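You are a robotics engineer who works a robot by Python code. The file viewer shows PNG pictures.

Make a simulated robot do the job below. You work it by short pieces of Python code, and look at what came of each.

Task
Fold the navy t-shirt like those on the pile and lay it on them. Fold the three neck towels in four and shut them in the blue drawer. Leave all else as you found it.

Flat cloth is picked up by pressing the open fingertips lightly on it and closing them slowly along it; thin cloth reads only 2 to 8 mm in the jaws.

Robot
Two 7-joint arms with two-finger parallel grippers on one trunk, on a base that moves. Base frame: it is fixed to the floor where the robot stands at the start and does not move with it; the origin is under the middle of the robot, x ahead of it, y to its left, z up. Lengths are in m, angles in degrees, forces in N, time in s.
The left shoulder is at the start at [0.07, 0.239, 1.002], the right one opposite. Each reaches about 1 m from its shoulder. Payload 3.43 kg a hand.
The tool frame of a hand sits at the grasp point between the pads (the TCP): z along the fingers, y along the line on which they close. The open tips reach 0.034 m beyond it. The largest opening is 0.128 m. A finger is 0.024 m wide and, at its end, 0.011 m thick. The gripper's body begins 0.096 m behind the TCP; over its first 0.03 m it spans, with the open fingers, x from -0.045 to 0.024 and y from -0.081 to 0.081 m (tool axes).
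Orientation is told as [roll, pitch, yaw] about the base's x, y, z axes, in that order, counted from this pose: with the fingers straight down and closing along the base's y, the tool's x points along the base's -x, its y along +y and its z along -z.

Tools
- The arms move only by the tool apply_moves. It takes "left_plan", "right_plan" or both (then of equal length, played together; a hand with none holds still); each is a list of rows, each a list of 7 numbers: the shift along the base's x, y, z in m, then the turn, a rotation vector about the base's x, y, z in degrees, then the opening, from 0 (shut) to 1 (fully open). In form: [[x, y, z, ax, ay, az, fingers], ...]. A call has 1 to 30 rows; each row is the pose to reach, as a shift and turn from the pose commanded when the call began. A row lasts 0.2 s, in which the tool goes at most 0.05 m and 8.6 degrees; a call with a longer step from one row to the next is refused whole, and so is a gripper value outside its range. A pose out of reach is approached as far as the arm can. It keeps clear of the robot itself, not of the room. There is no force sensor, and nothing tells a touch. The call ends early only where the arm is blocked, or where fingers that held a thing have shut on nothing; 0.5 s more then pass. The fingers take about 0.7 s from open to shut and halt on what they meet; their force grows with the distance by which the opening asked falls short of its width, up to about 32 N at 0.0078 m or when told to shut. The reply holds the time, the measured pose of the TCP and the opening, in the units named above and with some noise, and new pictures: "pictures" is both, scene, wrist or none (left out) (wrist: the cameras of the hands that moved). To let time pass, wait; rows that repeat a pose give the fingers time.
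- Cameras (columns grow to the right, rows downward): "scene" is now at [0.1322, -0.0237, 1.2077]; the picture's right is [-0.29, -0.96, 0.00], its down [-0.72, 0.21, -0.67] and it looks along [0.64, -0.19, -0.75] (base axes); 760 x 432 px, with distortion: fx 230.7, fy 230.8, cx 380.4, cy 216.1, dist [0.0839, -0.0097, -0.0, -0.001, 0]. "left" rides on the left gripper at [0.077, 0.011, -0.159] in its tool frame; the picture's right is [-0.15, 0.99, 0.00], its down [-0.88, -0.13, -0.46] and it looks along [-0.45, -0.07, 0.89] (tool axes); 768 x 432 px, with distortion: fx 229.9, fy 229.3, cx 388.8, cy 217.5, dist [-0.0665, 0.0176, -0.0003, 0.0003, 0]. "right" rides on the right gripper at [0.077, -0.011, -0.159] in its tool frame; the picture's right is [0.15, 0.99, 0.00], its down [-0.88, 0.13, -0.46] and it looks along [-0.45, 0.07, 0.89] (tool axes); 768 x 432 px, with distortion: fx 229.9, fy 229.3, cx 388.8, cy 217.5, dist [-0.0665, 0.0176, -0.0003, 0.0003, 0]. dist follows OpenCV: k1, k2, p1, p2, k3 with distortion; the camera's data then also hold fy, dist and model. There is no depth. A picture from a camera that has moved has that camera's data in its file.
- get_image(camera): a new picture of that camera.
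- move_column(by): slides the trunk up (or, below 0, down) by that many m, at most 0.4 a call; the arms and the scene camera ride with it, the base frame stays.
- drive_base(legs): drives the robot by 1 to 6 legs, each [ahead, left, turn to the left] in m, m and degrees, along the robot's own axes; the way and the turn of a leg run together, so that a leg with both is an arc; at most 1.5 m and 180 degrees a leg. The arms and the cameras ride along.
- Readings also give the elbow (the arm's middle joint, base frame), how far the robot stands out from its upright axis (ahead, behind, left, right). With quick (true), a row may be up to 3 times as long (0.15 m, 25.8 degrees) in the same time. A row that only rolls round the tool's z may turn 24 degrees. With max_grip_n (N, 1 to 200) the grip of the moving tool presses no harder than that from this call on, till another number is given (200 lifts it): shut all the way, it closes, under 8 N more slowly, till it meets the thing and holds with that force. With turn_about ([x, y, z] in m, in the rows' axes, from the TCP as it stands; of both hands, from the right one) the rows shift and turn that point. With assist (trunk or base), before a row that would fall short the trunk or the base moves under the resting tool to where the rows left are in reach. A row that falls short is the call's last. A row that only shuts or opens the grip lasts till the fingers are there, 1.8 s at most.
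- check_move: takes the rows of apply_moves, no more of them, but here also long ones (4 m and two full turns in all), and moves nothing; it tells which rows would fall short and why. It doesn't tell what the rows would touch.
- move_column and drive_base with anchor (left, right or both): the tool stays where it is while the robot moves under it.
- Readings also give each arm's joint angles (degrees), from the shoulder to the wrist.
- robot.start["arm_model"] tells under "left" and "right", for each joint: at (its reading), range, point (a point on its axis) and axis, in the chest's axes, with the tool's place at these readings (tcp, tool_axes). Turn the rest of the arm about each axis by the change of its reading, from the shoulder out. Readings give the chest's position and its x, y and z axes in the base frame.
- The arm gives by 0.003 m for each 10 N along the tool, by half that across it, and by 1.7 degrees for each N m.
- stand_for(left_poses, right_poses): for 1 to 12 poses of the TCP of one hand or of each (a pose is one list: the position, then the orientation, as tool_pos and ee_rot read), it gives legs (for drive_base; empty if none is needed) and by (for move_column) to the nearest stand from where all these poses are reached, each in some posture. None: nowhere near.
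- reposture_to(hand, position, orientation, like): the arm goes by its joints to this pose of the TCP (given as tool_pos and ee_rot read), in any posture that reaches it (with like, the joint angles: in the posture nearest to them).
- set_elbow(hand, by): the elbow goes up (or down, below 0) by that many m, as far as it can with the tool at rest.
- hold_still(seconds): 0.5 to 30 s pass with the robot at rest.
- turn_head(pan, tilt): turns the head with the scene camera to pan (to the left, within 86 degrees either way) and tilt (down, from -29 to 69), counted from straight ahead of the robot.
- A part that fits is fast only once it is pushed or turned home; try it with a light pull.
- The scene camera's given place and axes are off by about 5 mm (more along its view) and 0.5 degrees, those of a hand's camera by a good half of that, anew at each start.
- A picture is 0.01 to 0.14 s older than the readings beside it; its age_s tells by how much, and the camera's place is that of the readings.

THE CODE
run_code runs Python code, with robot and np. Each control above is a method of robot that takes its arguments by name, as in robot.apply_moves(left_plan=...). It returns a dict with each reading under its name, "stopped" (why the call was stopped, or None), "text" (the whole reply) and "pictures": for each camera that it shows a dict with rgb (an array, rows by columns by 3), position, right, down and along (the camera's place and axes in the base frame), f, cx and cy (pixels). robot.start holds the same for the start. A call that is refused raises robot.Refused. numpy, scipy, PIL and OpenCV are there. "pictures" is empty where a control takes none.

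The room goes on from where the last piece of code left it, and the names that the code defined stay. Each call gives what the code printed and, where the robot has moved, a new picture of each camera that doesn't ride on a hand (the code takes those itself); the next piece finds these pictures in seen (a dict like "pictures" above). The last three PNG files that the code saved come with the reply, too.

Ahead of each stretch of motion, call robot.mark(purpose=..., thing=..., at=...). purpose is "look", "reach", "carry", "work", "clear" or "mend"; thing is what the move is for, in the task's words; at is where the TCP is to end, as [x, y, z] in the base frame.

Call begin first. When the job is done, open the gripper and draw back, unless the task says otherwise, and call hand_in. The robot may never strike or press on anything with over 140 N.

Request:
begin()

```text
The code runs in /workdir/runs/start0.
time_s: 0.0
left_tool_pos: [0.5452, 0.2088, 0.851]
left_ee_rot: [0.2, 0.0, 0.0]
left_gripper_width: 0.128
left_joint angles: [95.7, 43.7, -83.5, 113.5, 97.7, -98.0, 70.6]
left_elbow: [0.4, 0.512, 1.039]
right_tool_pos: [0.4324, -0.2932, 0.9174]
right_ee_rot: [0.0, 0.1, 0.0]
right_gripper_width: 0.128
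right_joint angles: [115.3, 60.4, -92.7, 129.6, -68.1, 96.8, -109.7]
right_elbow: [0.288, -0.596, 1.103]
trunk travel left (down, up): [-0.482, 0.458]
robot x, y, heading: [-0.0013, -0.0004, -0.1]
stands out: [0.6, 0.3, 0.58, 0.67]
chest position: [0.0037, -0.0004, 1.0018]
chest axes: [[1.0, 0.0, -0.0037], [0.0, 1.0, 0.0004], [0.0037, -0.0004, 1.0]]
head pan, tilt: [-16.6, 48.1]
at 0 s; pictures: scene
```

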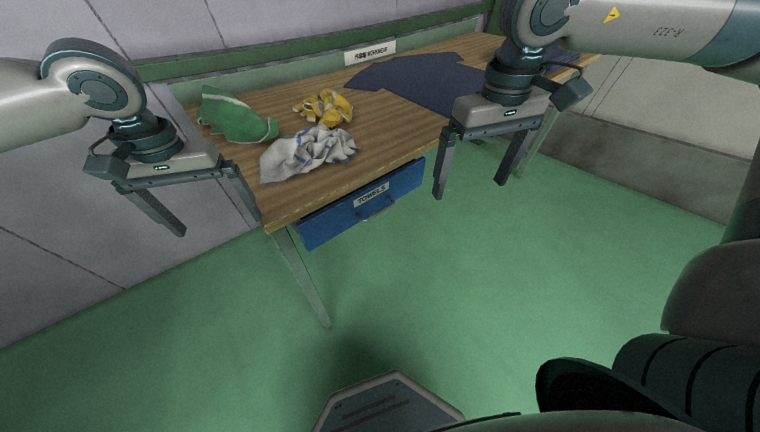

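```python
import os, json
from PIL import Image
print(os.getcwd())
for k,v in robot.start.items():
    if k!='pictures': print(k, ':', v)
print({k:{kk:(vv if kk!='rgb' else vv.shape) for kk,vv in v.items()} for k,v in robot.start['pictures'].items()})
def save(p,name,scale=2):
    im=Image.fromarray(np.asarray(p['rgb']).astype(np.uint8))
    if scale!=1: im=im.resize((int(im.width*scale),int(im.height*scale)),Image.LANCZOS)
    im.save(name)
P={}
for c in ['scene','left','right']:
    r=robot.get_image(camera=c)
    P[c]=r['pictures'][c]
    save(P[c],c+'.png')
print(r.keys())
print([x for x in dir(robot) if not x.startswith('_')])
```

```text
/workdir/runs/start0
stopped : None
text : time_s: 0.0
left_tool_pos: [0.5452, 0.2088, 0.851]
left_ee_rot: [0.2, 0.0, 0.0]
left_gripper_width: 0.128
left_joint angles: [95.7, 43.7, -83.5, 113.5, 97.7, -98.0, 70.6]
left_elbow: [0.4, 0.512, 1.039]
right_tool_pos: [0.4324, -0.2932, 0.9174]
right_ee_rot: [0.0, 0.1, 0.0]
right_gripper_width: 0.128
right_joint angles: [115.3, 60.4, -92.7, 129.6, -68.1, 96.8, -109.7]
right_elbow: [0.288, -0.596, 1.103]
trunk travel left (down, up): [-0.482, 0.458]
robot x, y, heading: [-0.0013, -0.0004, -0.1]
stands out: [0.6, 0.3, 0.58, 0.67]
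chest position: [0.0037, -0.0004, 1.0018]
chest axes: [[1.0, 0.0, -0.0037], [0.0, 1.0, 0.0004], [0.0037, -0.0004, 1.0]]
head pan, tilt: [-16.6, 48.1]
time_s : 0.0
left_tool_pos : [0.5452, 0.2088, 0.851]
left_ee_rot : [0.2, 0.0, 0.0]
left_gripper_width : 0.128
left_joint angles : [95.7, 43.7, -83.5, 113.5, 97.7, -98.0, 70.6]
left_elbow : [0.4, 0.512, 1.039]
right_tool_pos : [0.4324, -0.2932, 0.9174]
right_ee_rot : [0.0, 0.1, 0.0]
right_gripper_width : 0.128
right_joint angles : [115.3, 60.4, -92.7, 129.6, -68.1, 96.8, -109.7]
right_elbow : [0.288, -0.596, 1.103]
trunk travel left (down, up) : [-0.482, 0.458]
robot x, y, heading : [-0.0013, -0.0004, -0.1]
stands out : [0.6, 0.3, 0.58, 0.67]
chest position : [0.0037, -0.0004, 1.0018]
chest axes : [[1.0, 0.0, -0.0037], [0.0, 1.0, 0.0004], [0.0037, -0.0004, 1.0]]
head pan, tilt : [-16.6, 48.1]
arm_model : {'left': {'at': [95.66, 43.65, -83.49, 113.5, 97.72, -97.97, 70.58], 'range': [[-66.0, 170.0], [-23.0, 147.0], [-147.0, 147.0], [2.0, 144.0], [-164.0, 164.0], [-115.0, 115.0], [-172.0, 172.0]], 'point': [[0.0663, 0.1637, 0.0005], [0.0663, 0.2398, 0.0005], [0.1588, 0.3285, 0.01], [0.3966, 0.5121, 0.0381], [0.4622, 0.4227, 0.0576], [0.5372, 0.2089, 0.0894], [0.5376, 0.209, 0.0344]], 'axis': [[0.0, -1.0, 0.0004], [-0.1023, 0.0004, 0.9948], [-0.7198, -0.6903, -0.0738], [0.1796, -0.0825, -0.9803], [-0.3279, 0.9345, -0.1387], [-0.9432, -0.3322, -0.0078], [-0.0073, -0.0026, 1.0]], 'slides': [False, False, False, False, False, False, False], 'tcp': [0.539, 0.2095, -0.1466], 'tool_axes': [[-1.0, 0.0003, -0.0073], [0.0003, 1.0, 0.0026], [0.0073, 0.0026, -1.0]]}, 'right': {'at': [115.3, 60.37, -92.67, 129.62, -68.11, 96.8, -109.69], 'range': [[-66.0, 170.0], [-23.0, 147.0], [-147.0, 147.0], [2.0, 144.0], [-164.0, 164.0], [-115.0, 115.0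], [-172.0, 172.0]], 'point': [[0.0663, -0.1629, 0.0007], [0.0663, -0.2391, 0.0007], [0.1237, -0.3508, 0.0281], [0.2837, -0.5953, 0.1029], [0.3477, -0.5062, 0.128], [0.4243, -0.2922, 0.1554], [0.4246, -0.2923, 0.1004]], 'axis': [[0.0, -1.0, 0.0004], [0.4306, -0.0003, -0.9026], [0.4462, -0.8692, 0.2132], [-0.3936, 0.0234, 0.919], [0.3347, 0.9347, 0.1196], [-0.9412, 0.3378, -0.0059], [0.006, -0.0009, -1.0]], 'slides': [False, False, False, False, False, False, False], 'tcp': [0.4257, -0.2924, -0.0806], 'tool_axes': [[-1.0, 0.0009, -0.006], [0.0009, 1.0, -0.0009], [0.006, -0.0009, -1.0]]}}
{'scene': {'position': array([ 0.1322, -0.0237,  1.2077]), 'right': array([-2.856e-01, -9.584e-01,  7.000e-04]), 'down': array([-0.7154,  0.2127, -0.6655]), 'along': array([ 0.6377, -0.1905, -0.7464]), 'f': 230.7, 'cx': 380.4, 'cy': 216.1, 'fy': 230.8, 'dist': array([ 0.0839, -0.0097, -0.    , -0.001 ,  0.    ]), 'model': 'radial', 'age_s': 0.065, 'rgb': (432, 760, 3)}, 'right': {'position': array([ 0.356 , -0.3043,  1.0763]), 'right': array([-0.1461,  0.9893, -0.001 ]), 'down': array([0.8817, 0.1308, 0.4532]), 'along': array([ 0.4485,  0.0653, -0.8914]), 'f': 229.9, 'cx': 388.8, 'cy': 217.5, 'fy': 229.3, 'dist': array([-0.0665,  0.0176, -0.0003,  0.0003,  0.    ]), 'model': 'radial', 'age_s': 0.075, 'rgb': (432, 768, 3)}, 'left': {'position': array([0.4675, 0.2206, 1.0109]), 'right': array([0.1464, 0.9892, 0.0018]), 'down': array([ 0.8812, -0.1312,  0.4542]), 'along': array([ 0.4495, -0.065 , -0.8909]), 'f': 229.9, 'cx': 388.8, 'cy': 217.5, 'fy': 229.3, 'dist': array([-0.0665,  0.0176, -0.0003,  0.0003,  0.    ]), 'model': 'radial', 'age_s': 0.095, 'rgb': (432, 768, 3)}}
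dict_keys(['stopped', 'text', 'taken', 'pictures'])
['Refused', 'start']
at 0 s; pictures: scene.png, left.png, right.png
```

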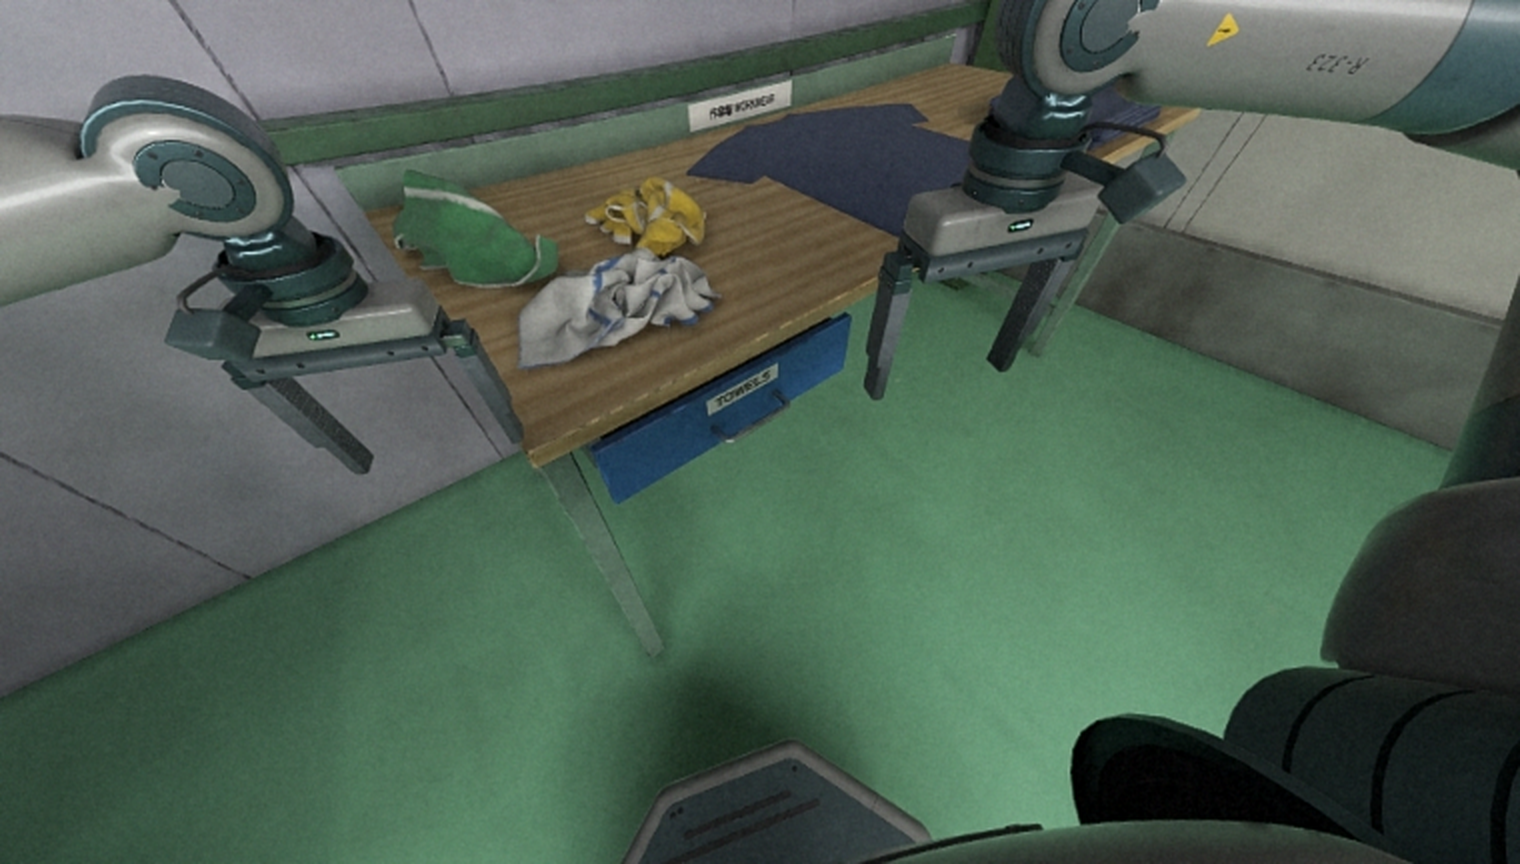

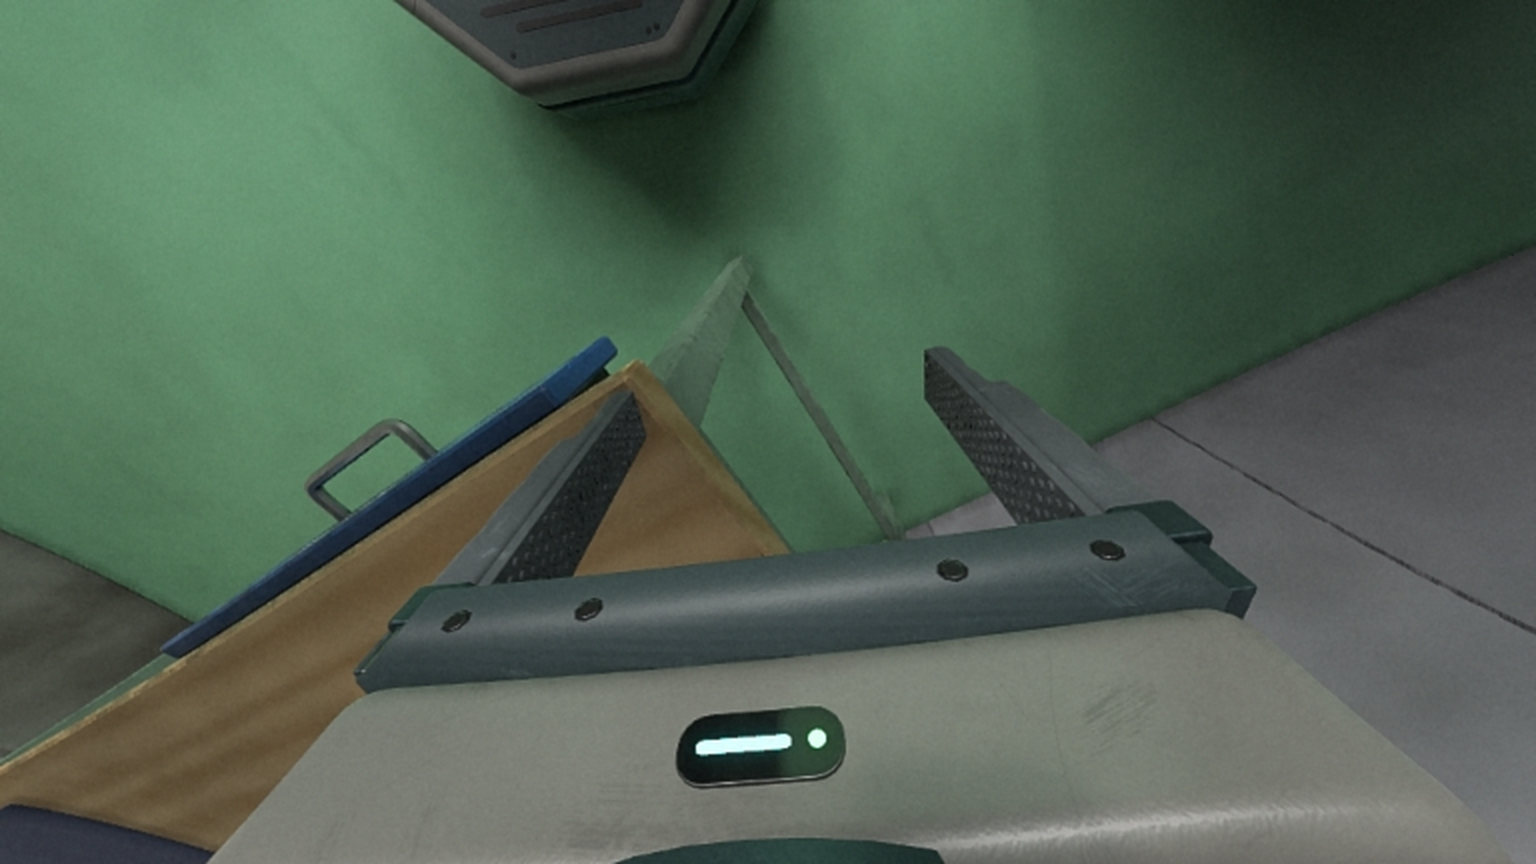

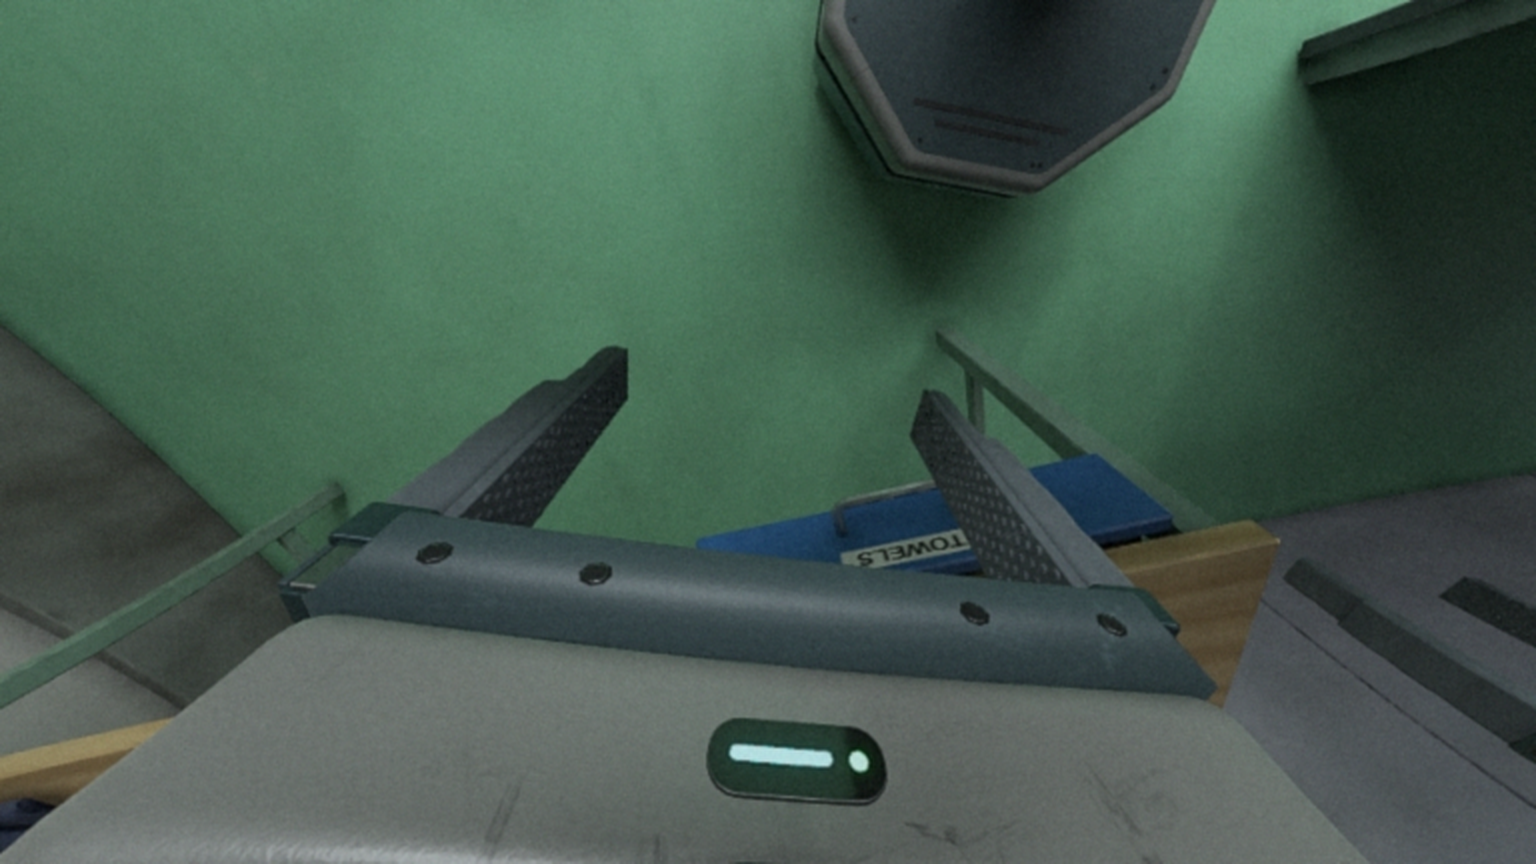

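```python
import cv2
from scipy.spatial.transform import Rotation as Rot
np.set_printoptions(precision=4,suppress=True,linewidth=160)
def K(p): return np.array([[p['f'],0,p['cx']],[0,p.get('fy',p['f']),p['cy']],[0,0,1.]])
def RM(p): return np.array([p['right'],p['down'],p['along']],float).T
def rays(p,uv):
    uv=np.asarray(uv,float).reshape(-1,1,2)
    n=cv2.undistortPointsIter(uv,K(p),np.asarray(p['dist'],float),None,None,(cv2.TERM_CRITERIA_COUNT|cv2.TERM_CRITERIA_EPS,100,1e-9)).reshape(-1,2)
    d=np.c_[n,np.ones(len(n))]@RM(p).T
    return d/np.linalg.norm(d,axis=1,keepdims=True)
def onz(p,uv,z):
    d=rays(p,uv); o=np.asarray(p['position'],float)
    return o+d*((z-o[2])/d[:,2])[:,None]
def proj(p,X):
    X=np.asarray(X,float).reshape(-1,3)
    c=(X-p['position'])@RM(p)
    x=c[:,0]/c[:,2]; y=c[:,1]/c[:,2]
    k1,k2,p1,p2,k3=p['dist']; r2=x*x+y*y
    rad=1+k1*r2+k2*r2**2+k3*r2**3
    xd=x*rad+2*p1*x*y+p2*(r2+2*x*x); yd=y*rad+p1*(r2+2*y*y)+2*p2*x*y
    return np.c_[p['f']*xd+p['cx'],p.get('fy',p['f'])*yd+p['cy']]
def tri(obs):
    A=np.zeros((3,3));b=np.zeros(3)
    for p,uv in obs:
        d=rays(p,uv)[0];M=np.eye(3)-np.outer(d,d);A+=M;b+=M@p['position']
    X=np.linalg.solve(A,b)
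    return X,[np.round(proj(p,X)[0]-uv,1) for p,uv in obs]
def crop(p,box,name,s=6,grid=20):
    x0,y0,x1,y1=box
    im=np.asarray(p['rgb']).astype(np.uint8)[y0:y1,x0:x1]
    im=cv2.resize(im,None,fx=s,fy=s,interpolation=cv2.INTER_CUBIC)
    if grid:
        for x in range((x0//grid+1)*grid,x1,grid):
            X=int((x-x0+.5)*s); cv2.line(im,(X,0),(X,8),(255,255,0),1); cv2.putText(im,str(x),(X-12,20),0,0.4,(255,255,0),1)
        for y in range((y0//grid+1)*grid,y1,grid):
            Y=int((y-y0+.5)*s); cv2.line(im,(0,Y),(8,Y),(255,255,0),1); cv2.putText(im,str(y),(10,Y+4),0,0.4,(255,255,0),1)
    Image.fromarray(im).save(name)
print(tri([(P['scene'],(265.5,227)),(P['left'],(320,181)),(P['right'],(638.5,270.5))]))
print('drawer TL',tri([(P['scene'],(296,225)),(P['right'],(586,258))]))
print('drawer TR',tri([(P['scene'],(425,158)),(P['left'],(82,324))]))
print('drawer BL',tri([(P['scene'],(309,251)),(P['right'],(547,227))]))
print('leg foot',tri([(P['scene'],(328,328)),(P['left'],(371,128)),(P['right'],(469,166))]))
crop(P['scene'],(160,20,400,260),'a.png',5)
crop(P['scene'],(330,10,630,210),'b.png',5)
```

```text
(array([0.5313, 0.1371, 0.792 ]), [array([-3.6,  0.3]), array([-4.5,  4.5]), array([-2.6, -3.1])])
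drawer TL (array([0.5404, 0.0701, 0.7661]), [array([-0.,  0.]), array([0., 0.])])
drawer TR (array([ 0.7205, -0.3538,  0.7605]), [array([-0. , -0.2]), array([ 0.3, -0.5])])
drawer BL (array([0.5378, 0.0651, 0.6562]), [array([-0.5, -0.7]), array([-0.3, -1.1])])
leg foot (array([ 0.5653,  0.1272, -0.0477]), [array([-1.3, -0.8]), array([-0.5,  2. ]), array([ 0.2, -2.7])])
at 0 s; pictures: a.png, b.png
```

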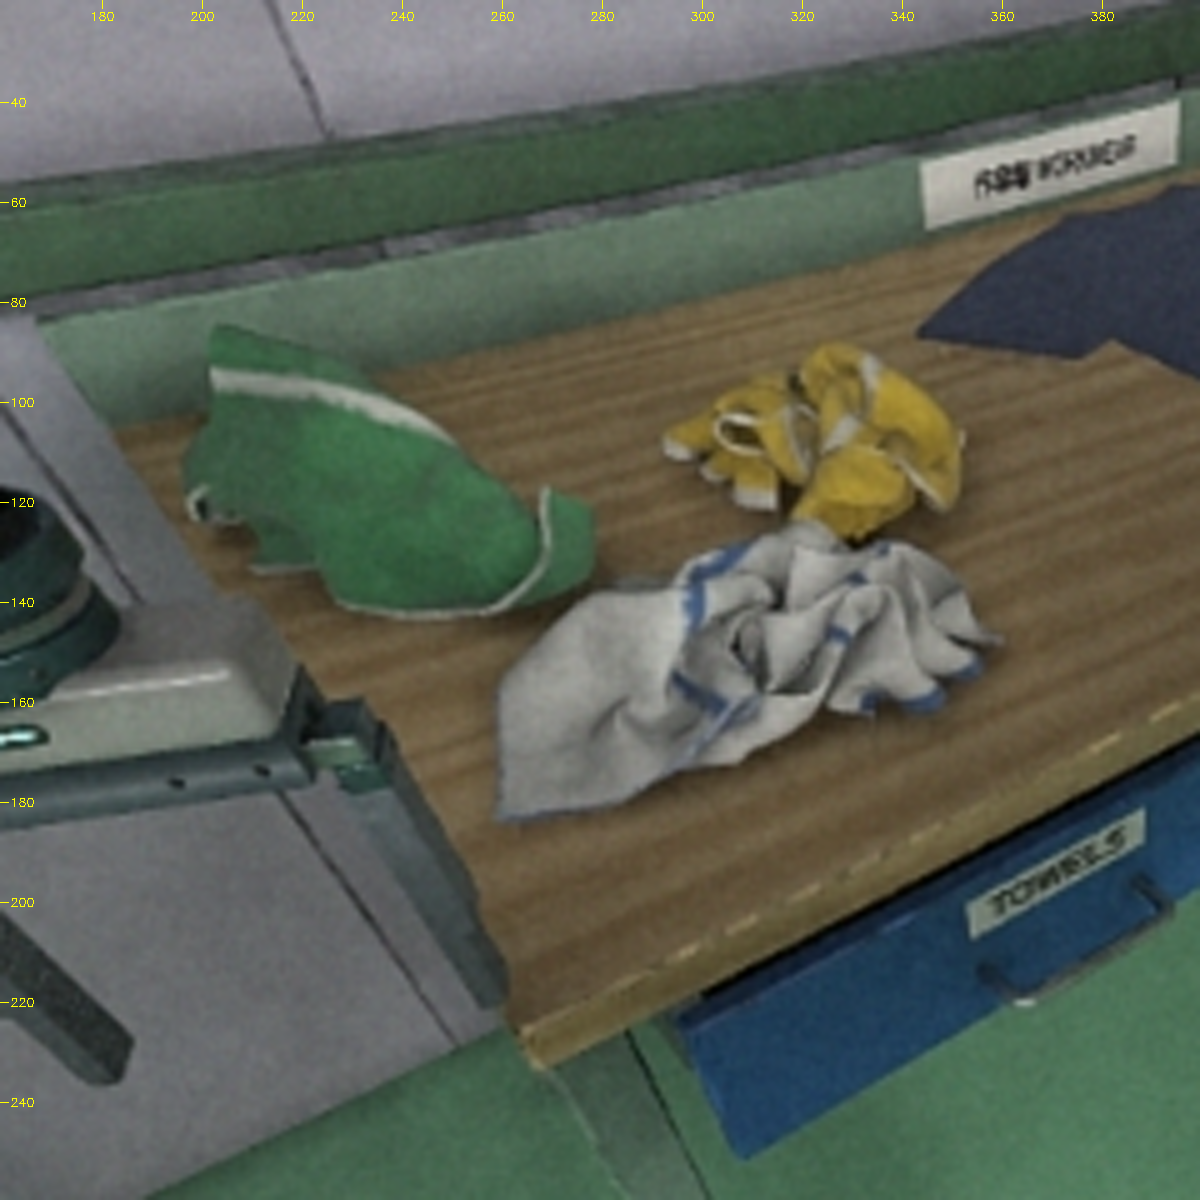

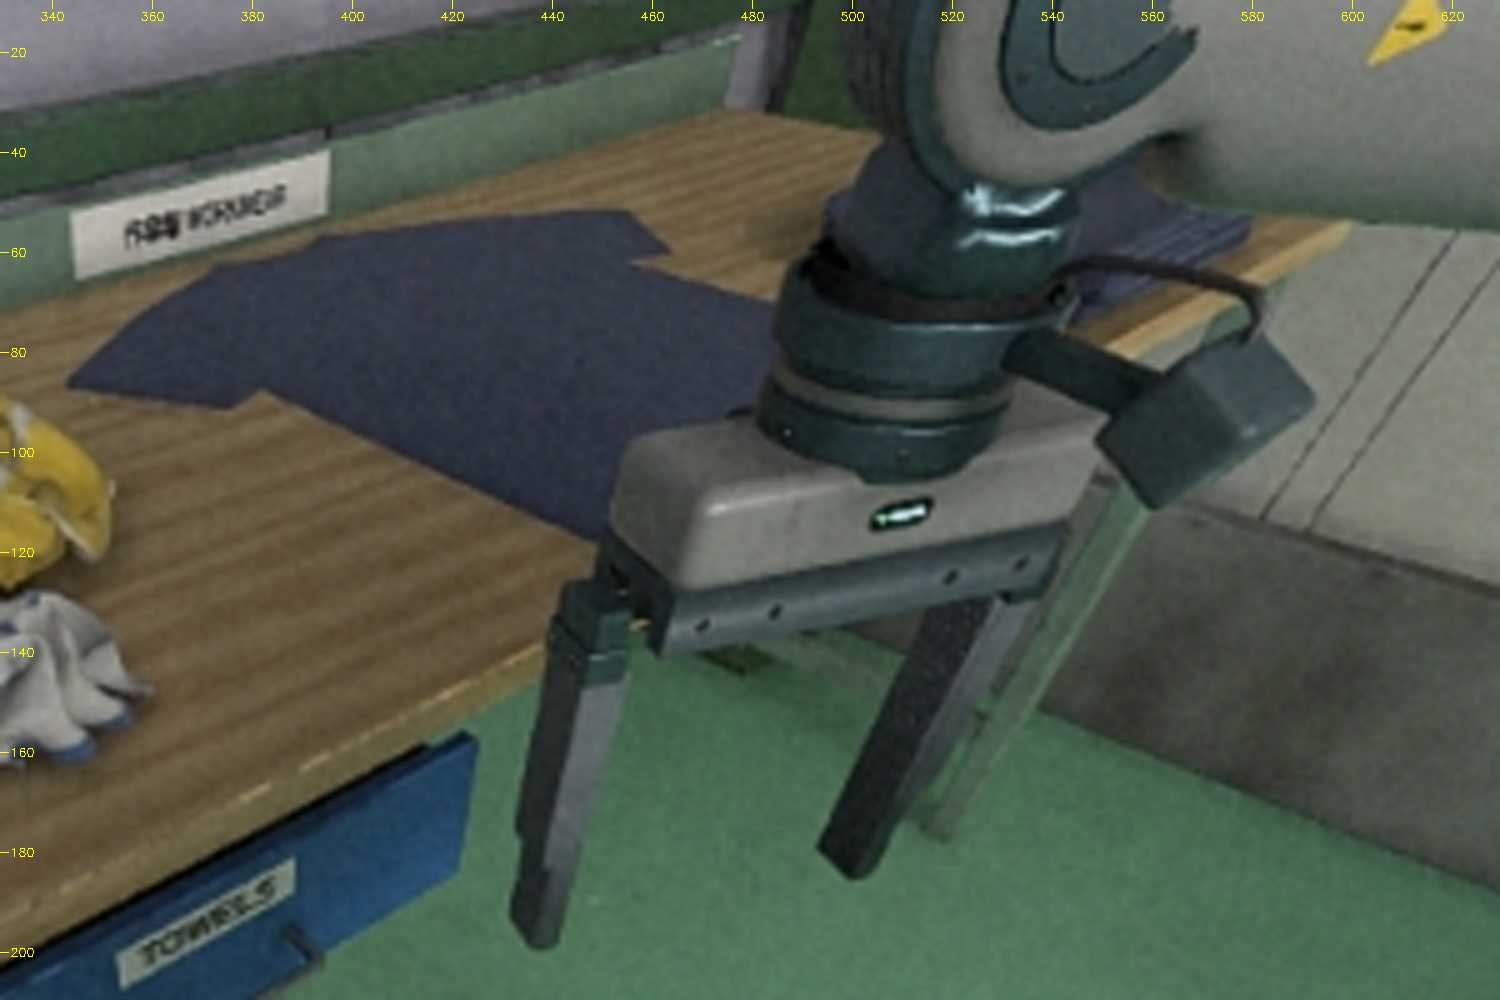

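```python
crop(P['left'],(260,150,380,230),'a.png',8,10)
crop(P['right'],(570,230,690,310),'b.png',8,10)
th=np.radians(23.0)
F=np.array([np.cos(th),np.sin(th),0]); L=np.array([-np.sin(th),np.cos(th),0]); U=np.array([0,0,1.])
O=np.array([0.53,0.14,0])
def W(a,b,z=0): return O+a*F+b*L+z*U     # a: depth into table, b: to the left
def T(X): 
    X=np.asarray(X,float); return np.stack([(X-O)@F,(X-O)@L,X[...,2]],-1)
def ortho(p,z,arange,brange,ppm=700,name=None,grid=0.1,gain=1.0):
    a=np.arange(arange[1],arange[0],-1/ppm); b=np.arange(brange[1],brange[0],-1/ppm)
    A,B=np.meshgrid(a,b,indexing='ij')
    X=O+A[...,None]*F+B[...,None]*L+z*U
    uv=proj(p,X.reshape(-1,3)).reshape(A.shape+(2,)).astype(np.float32)
    c=(X-p['position'])@RM(p)
    bad=(c[...,2]<0.01)|((c[...,0]**2+c[...,1]**2)/c[...,2]**2>5.0)
    uv[bad]=-100
    im=cv2.remap(np.asarray(p['rgb']).astype(np.uint8),uv[...,0],uv[...,1],cv2.INTER_CUBIC)
    if gain!=1: im=np.clip(im.astype(float)*gain,0,255).astype(np.uint8)
    if grid:
        im=im.copy()
        for av in np.arange(np.ceil(arange[0]/grid)*grid,arange[1],grid):
            y=int((arange[1]-av)*ppm); cv2.putText(im,'%.2f'%av,(2,y+4),0,0.45,(255,255,0),1)
            for bv in np.arange(np.ceil(brange[0]/grid)*grid,brange[1],grid):
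                x=int((brange[1]-bv)*ppm); cv2.drawMarker(im,(x,y),(255,60,60),0,7,1)
        for bv in np.arange(np.ceil(brange[0]/grid)*grid,brange[1],grid):
            x=int((brange[1]-bv)*ppm); cv2.putText(im,'%.2f'%bv,(x-20,12),0,0.45,(255,255,0),1)
    if name: Image.fromarray(im).save(name)
    return im
ortho(P['scene'],0.80,(-0.3,1.0),(-2.2,0.2),600,'c.png');
```

```text
at 0 s; pictures: a.png, b.png, c.png
```

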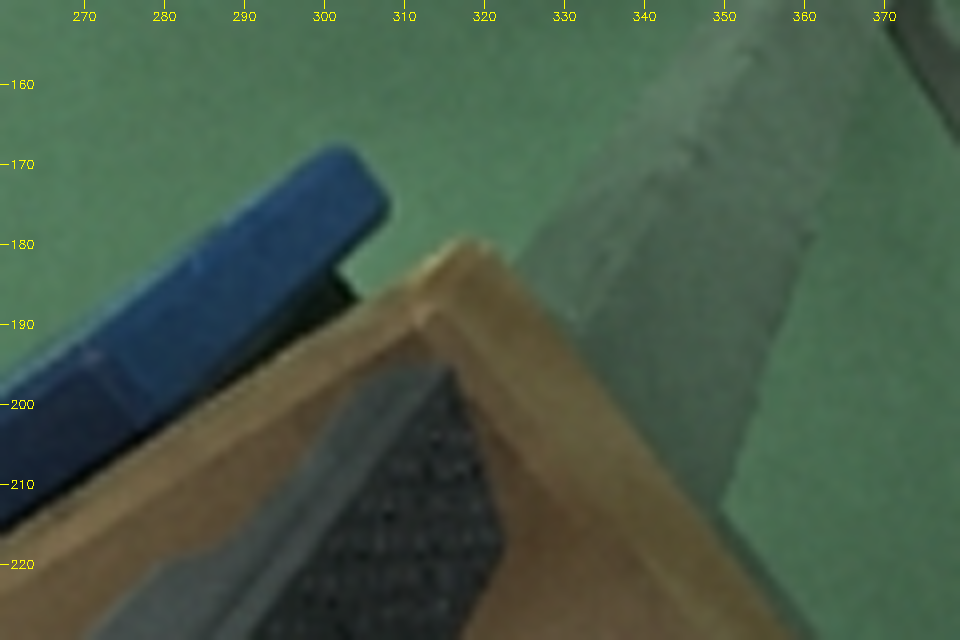

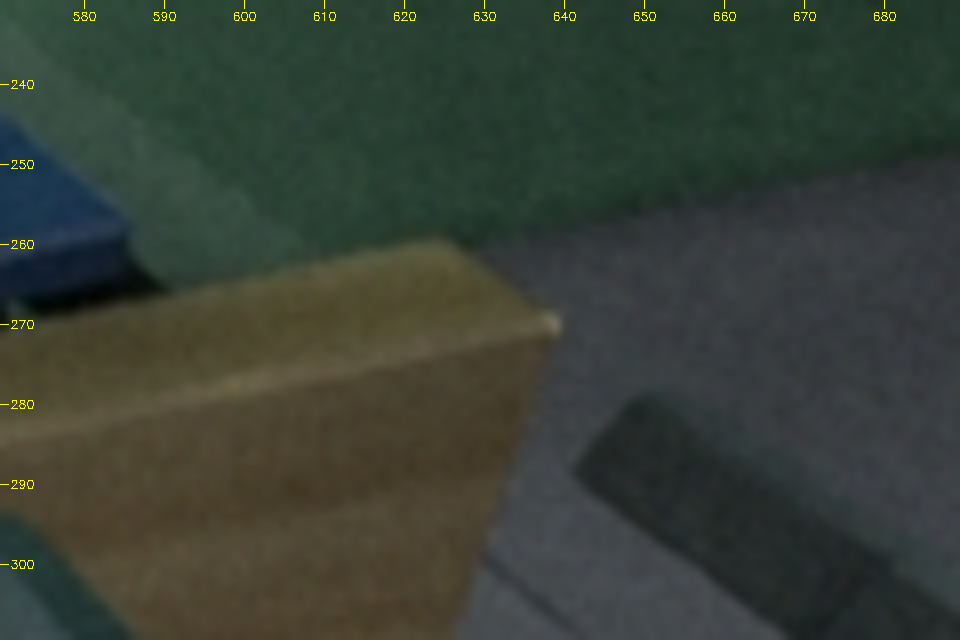

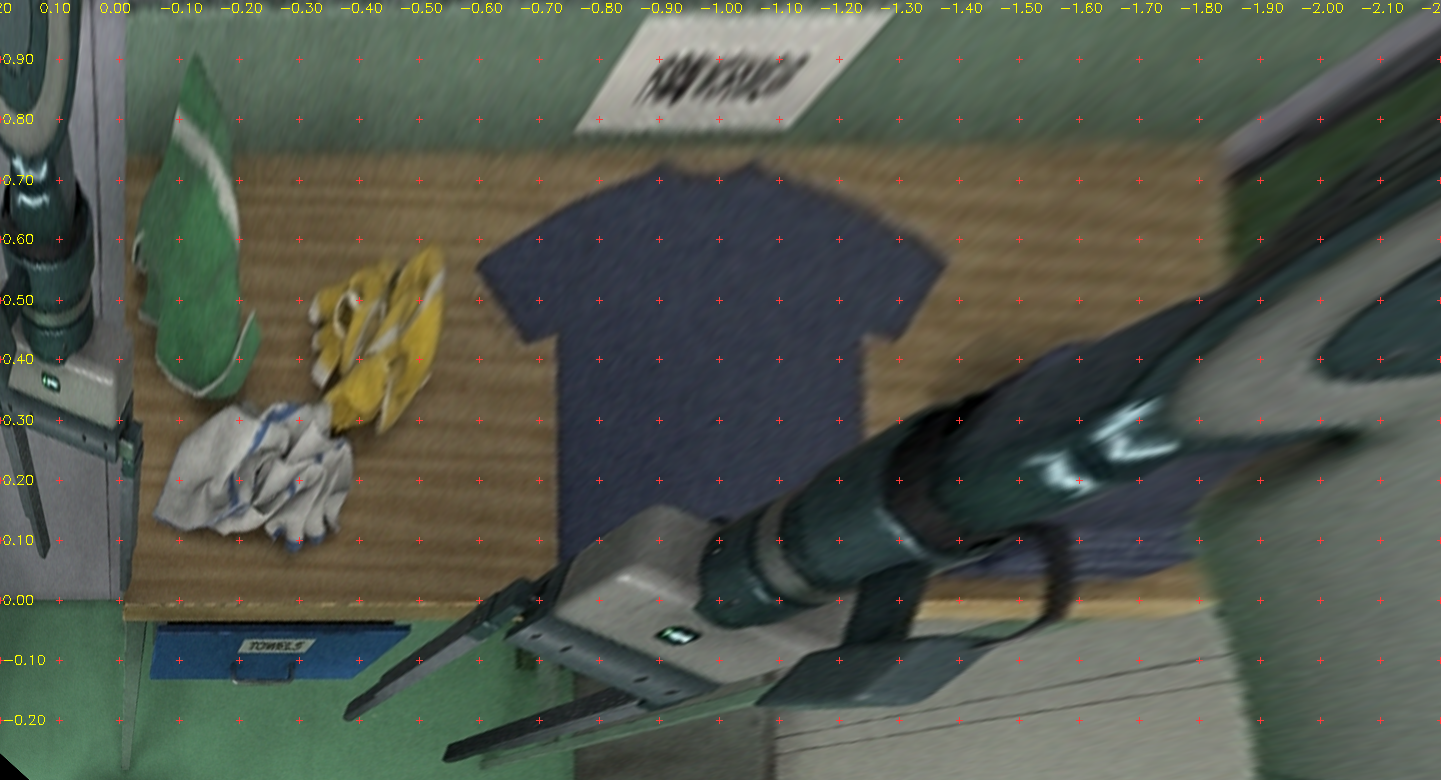

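```python
print(tri([(P['scene'],(263.3,224.3)),(P['left'],(312.2,188.8)),(P['right'],(638.5,270))]))
print(tri([(P['scene'],(267,232.5)),(P['left'],(317.5,179.5)),(P['right'],(624.5,259.5))]))
print('obstacle on left', onz(P['right'],[(652,22),(654,40)],0.0))
print('base', onz(P['right'],[(409,25),(452,82),(515,92),(585,48)],0.2))
print('right wall', T(onz(P['scene'],[(540,152),(725,226)],0.0)))
print('right leg', T(onz(P['scene'],[(517,177)],0.0)))
print(T(np.array([0,0,0.])))
```

```text
(array([0.5323, 0.1339, 0.7985]), [array([-0.9,  0.5]), array([-1.4,  0.3]), array([-0.9,  0.2])])
(array([0.5302, 0.1336, 0.7728]), [array([-0.3, -0. ]), array([-0.3, -0.3]), array([-0.4,  0.1])])
obstacle on left [[-0.0794  0.6453  0.    ]
 [-0.032   0.6917  0.    ]]
base [[ 0.1274 -0.2762  0.2   ]
 [ 0.2603 -0.1052  0.2   ]
 [ 0.2535  0.118   0.2   ]
 [ 0.0923  0.2987  0.2   ]]
right wall [[ 0.0838 -2.259   0.    ]
 [-0.9989 -2.2482  0.    ]]
right leg [[ 0.0254 -1.7929  0.    ]]
[-0.5426  0.0782  0.    ]
at 0 s; pictures: none, as the robot has not moved
```

```python
O=np.array([0.532,0.134,0]); ZT=0.80
S=dict(robot.start)
def upd(r):
    for k,v in r.items():
        if k not in('pictures','text'): S[k]=v
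    return r
def show():
    for h in('left','right'):
        print(h,'T',T(np.array(S[h+'_tool_pos'])),'rot',S[h+'_ee_rot'],'w',S[h+'_gripper_width'],'j',S[h+'_joint angles'],'elb',T(np.array(S[h+'_elbow'])))
    x,y,hd=S['robot x, y, heading']; print('base',T(np.array([x,y,0]))[:2],'hd',round(hd-np.degrees(th),1),'chest z',S['chest position'][2],'t',S['time_s'],'stopped',S['stopped'])
def leg_to(a,b,hd=0):
    x,y,h0=S['robot x, y, heading']; h0=np.radians(h0)
    g=W(a,b)[:2]-[x,y]; d=np.array([[np.cos(h0),np.sin(h0)],[-np.sin(h0),np.cos(h0)]])@g
    w=th+np.radians(hd)-h0
    if abs(w)>1e-4:
        V=np.array([[np.sin(w),-(1-np.cos(w))],[1-np.cos(w),np.sin(w)]])/w; d=np.linalg.solve(V,d)
    return [float(d[0]),float(d[1]),float(np.degrees(w))]
robot.mark(purpose='reach',thing='navy t-shirt',at=[0.545,0.209,1.15])
r=upd(robot.move_column(by=0.30)); show()
lg=leg_to(-0.38,-1.0); print(lg)
robot.mark(purpose='reach',thing='navy t-shirt',at=W(0.165,-0.79,1.15).tolist())
r=upd(robot.drive_base(legs=[lg])); print(r['text']); show()
```

```text
left T [0.0412 0.0635 1.1498] rot [0.2, 0.1, 0.0] w 0.128 j [95.5, 43.7, -83.5, 113.7, 97.6, -97.9, 70.8] elb [0.0262 0.3995 1.338 ]
right T [-0.2585 -0.3547  1.2161] rot [0.0, 0.1, -0.1] w 0.128 j [115.1, 60.5, -92.7, 129.8, -68.2, 96.7, -109.6] elb [-0.5108 -0.5762  1.403 ]
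base [-0.5434  0.0847] hd -23.1 chest z 1.3021 t 4.2 stopped None
[0.37985184348370726, -1.036985736018193, 23.1]
time_s: 10.2
left_tool_pos: [0.9967, -0.5194, 1.151]
left_ee_rot: [0.2, 0.1, 23.0]
left_gripper_width: 0.128
left_joint angles: [95.6, 43.7, -83.4, 113.6, 97.8, -98.0, 70.7]
left_elbow: [0.744, -0.297, 1.339]
right_tool_pos: [1.0896, -1.0255, 1.2171]
right_ee_rot: [0.0, 0.2, 23.0]
right_gripper_width: 0.128
right_joint angles: [115.2, 60.4, -92.6, 129.7, -68.1, 96.8, -109.7]
right_elbow: [1.074, -1.361, 1.403]
trunk travel left (down, up): [-0.782, 0.158]
robot x, y, heading: [0.5778, -0.9252, 23.1]
stands out: [0.6, 0.3, 0.58, 0.67]
chest position: [0.5809, -0.9236, 1.302]
chest axes: [[0.9203, 0.3913, -0.0039], [-0.3913, 0.9203, 0.0007], [0.0039, 0.0009, 1.0]]
head pan, tilt: [-16.6, 48.1]
left T [ 0.1725 -0.783   1.151 ] rot [0.2, 0.1, 23.0] w 0.128 j [95.6, 43.7, -83.4, 113.6, 97.8, -98.0, 70.7] elb [ 0.0267 -0.4796  1.339 ]
right T [ 0.0602 -1.2852  1.2171] rot [0.0, 0.2, 23.0] w 0.128 j [115.2, 60.4, -92.6, 129.7, -68.1, 96.8, -109.7] elb [-0.0852 -1.5879  1.403 ]
base [-0.3717 -0.9929] hd 0.1 chest z 1.302 t 10.2 stopped None
at 10 s; pictures: scene
```

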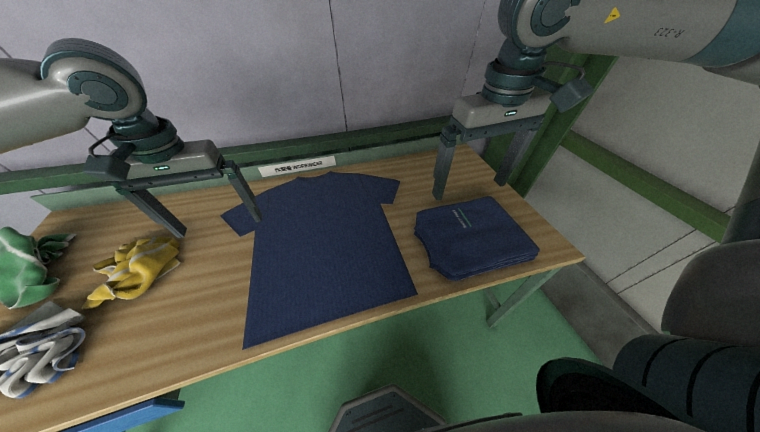

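```python
def snap(c='scene',n=4):
    ps=[robot.get_image(camera=c)['pictures'][c] for i in range(n)]
    p=dict(ps[-1]); p['rgb']=np.clip(np.mean([q['rgb'].astype(float) for q in ps],0)+.5,0,255).astype(np.uint8)
    for k in('position','right','down','along'): p[k]=np.mean([q[k] for q in ps],0)
    return p
def bright(p,g=0.6):
    q=dict(p); q['rgb']=(255*(p['rgb']/255.)**g).astype(np.uint8); return q
s1=snap('scene',8); r1=snap('right',8); l1=snap('left',4)
ortho(bright(s1,.7),0.80,(-0.1,0.85),(-1.95,0.05),750,'a.png')
crop(bright(s1),(400,180,560,300),'b.png',8,10)
save(bright(r1,.7),'c.png')
```

```text
at 10 s; pictures: a.png, b.png, c.png
```

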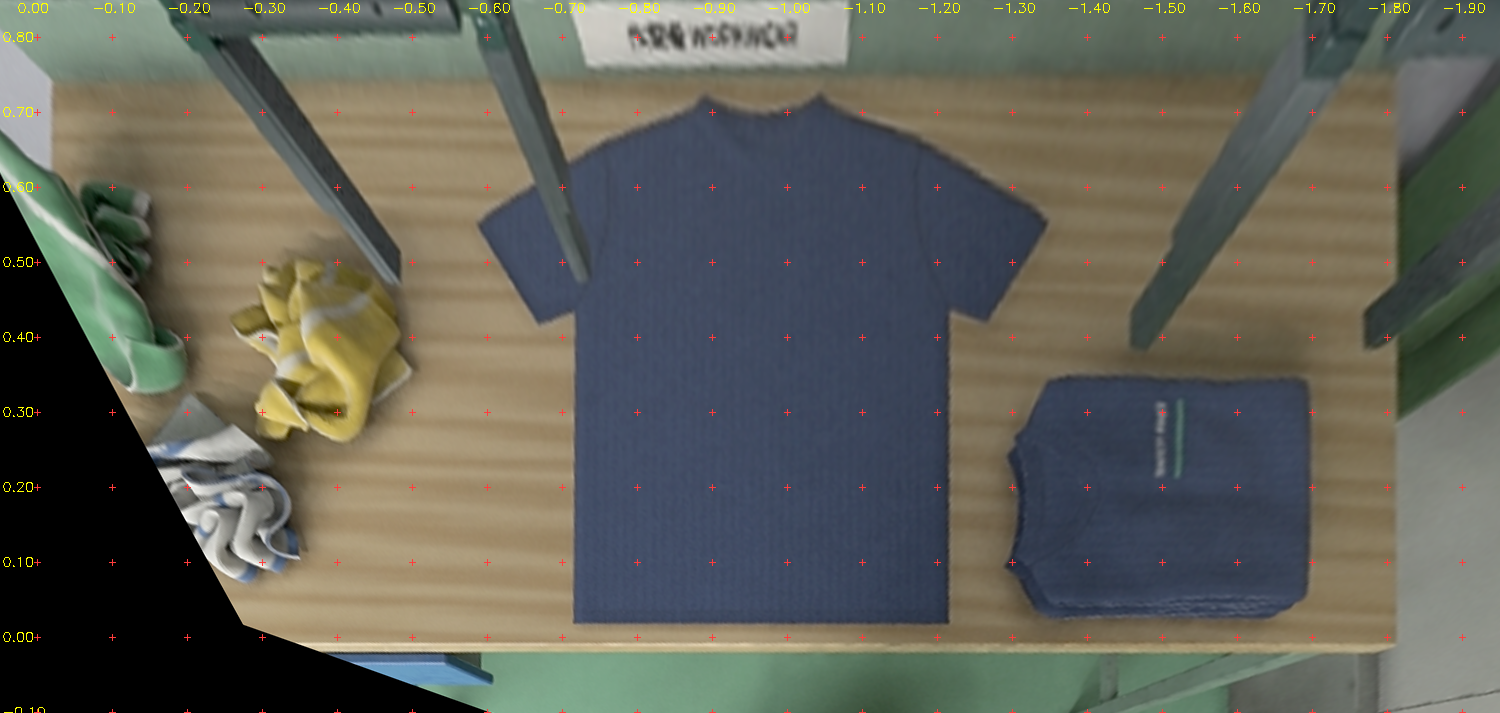

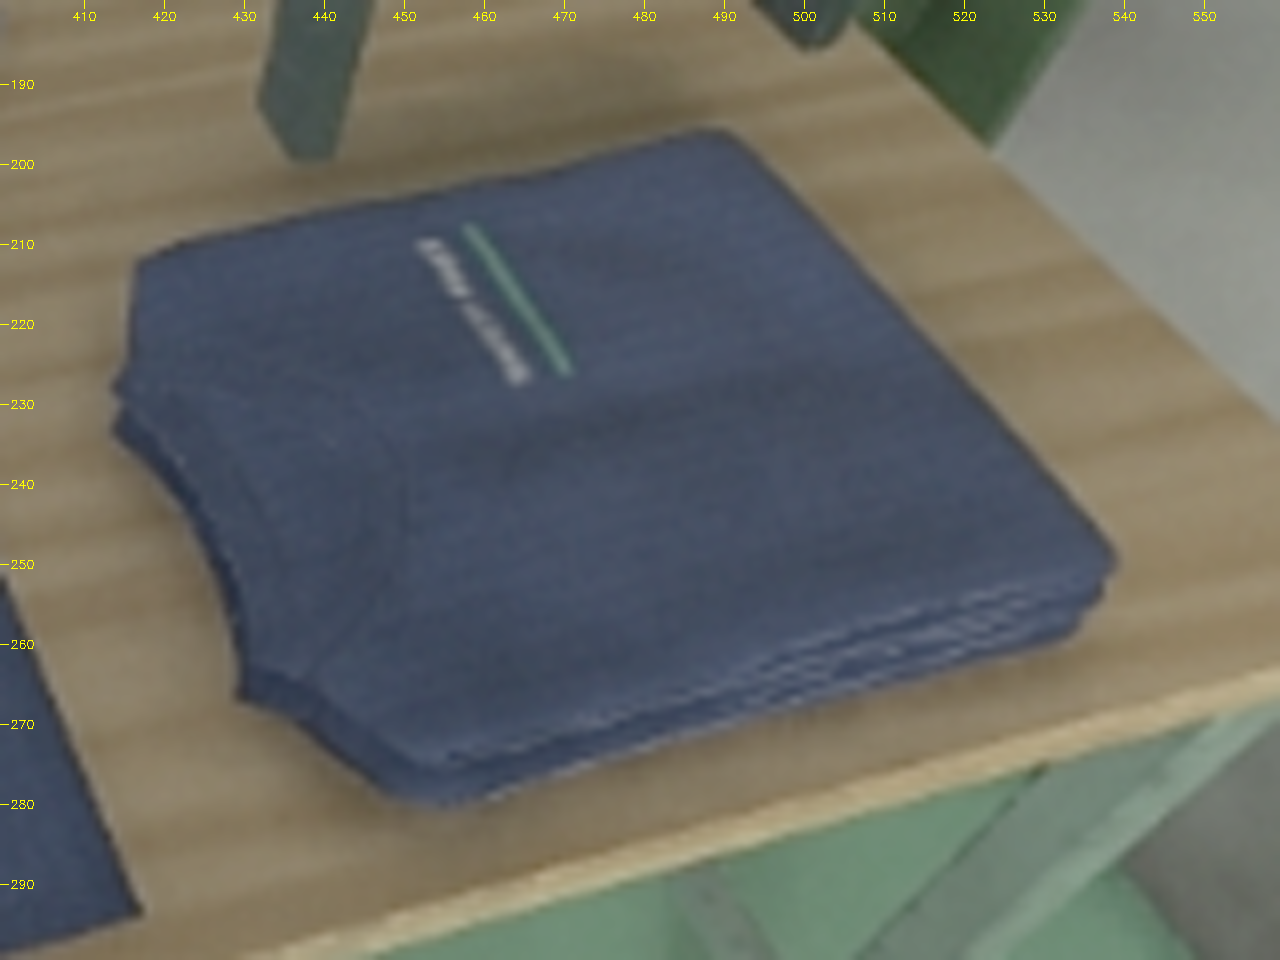

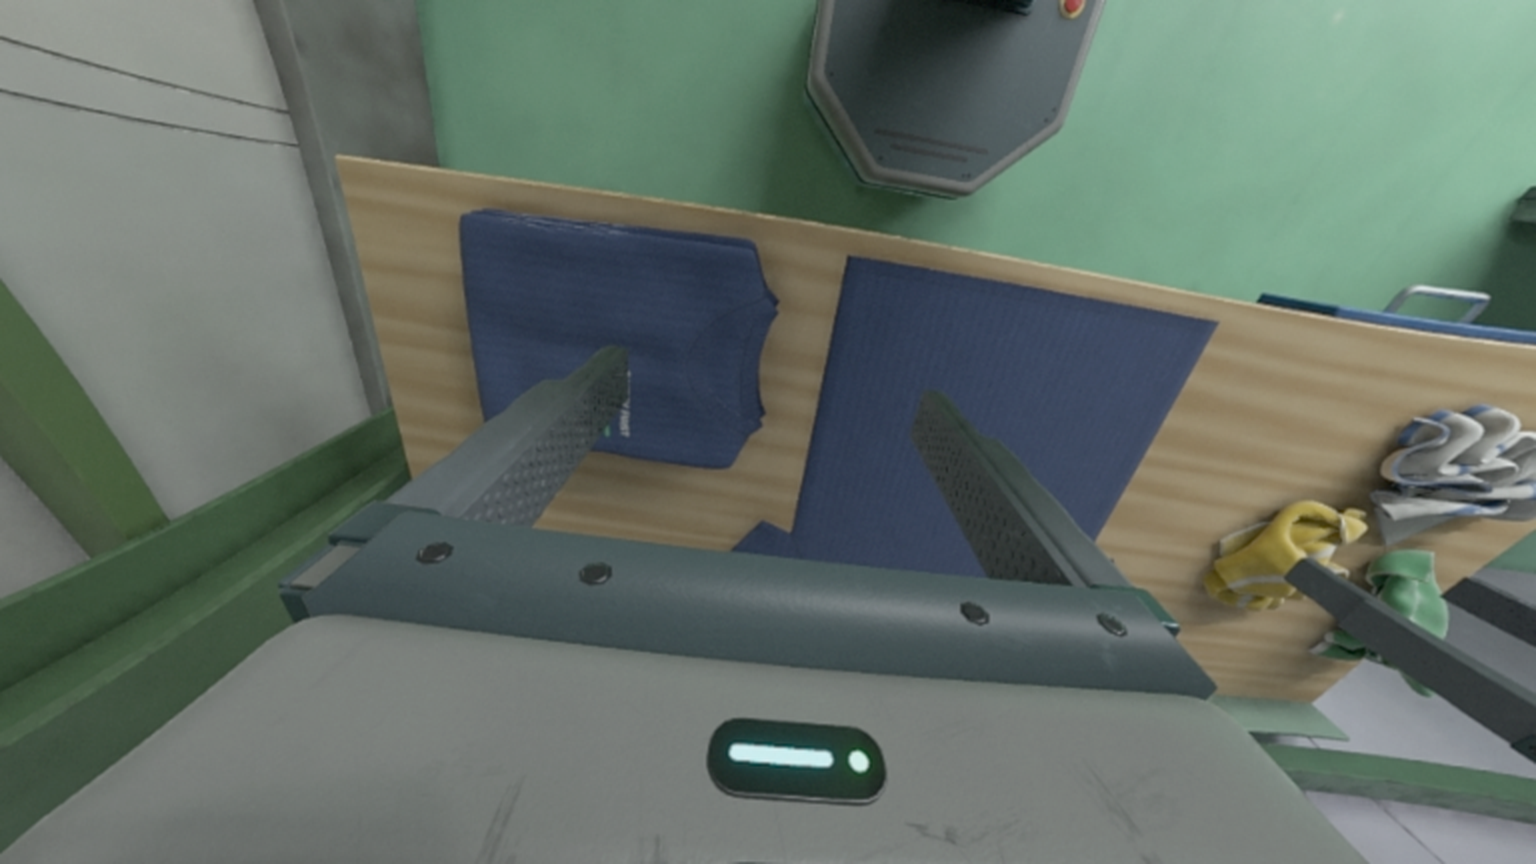

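```python
crop(bright(r1),(220,90,410,250),'a.png',7,10)
i1=ortho(bright(s1,.6),0.835,(-0.05,0.42),(-1.8,-1.2),1300,None,0.05)
i2=ortho(bright(r1,.6),0.835,(-0.05,0.42),(-1.8,-1.2),1300,None,0.05)
Image.fromarray(np.hstack([i1,i2])).save('b.png')
ortho(bright(r1,.7),0.80,(-0.1,0.85),(-1.95,0.05),750,'c.png');
```

```text
at 10 s; pictures: a.png, b.png, c.png
```

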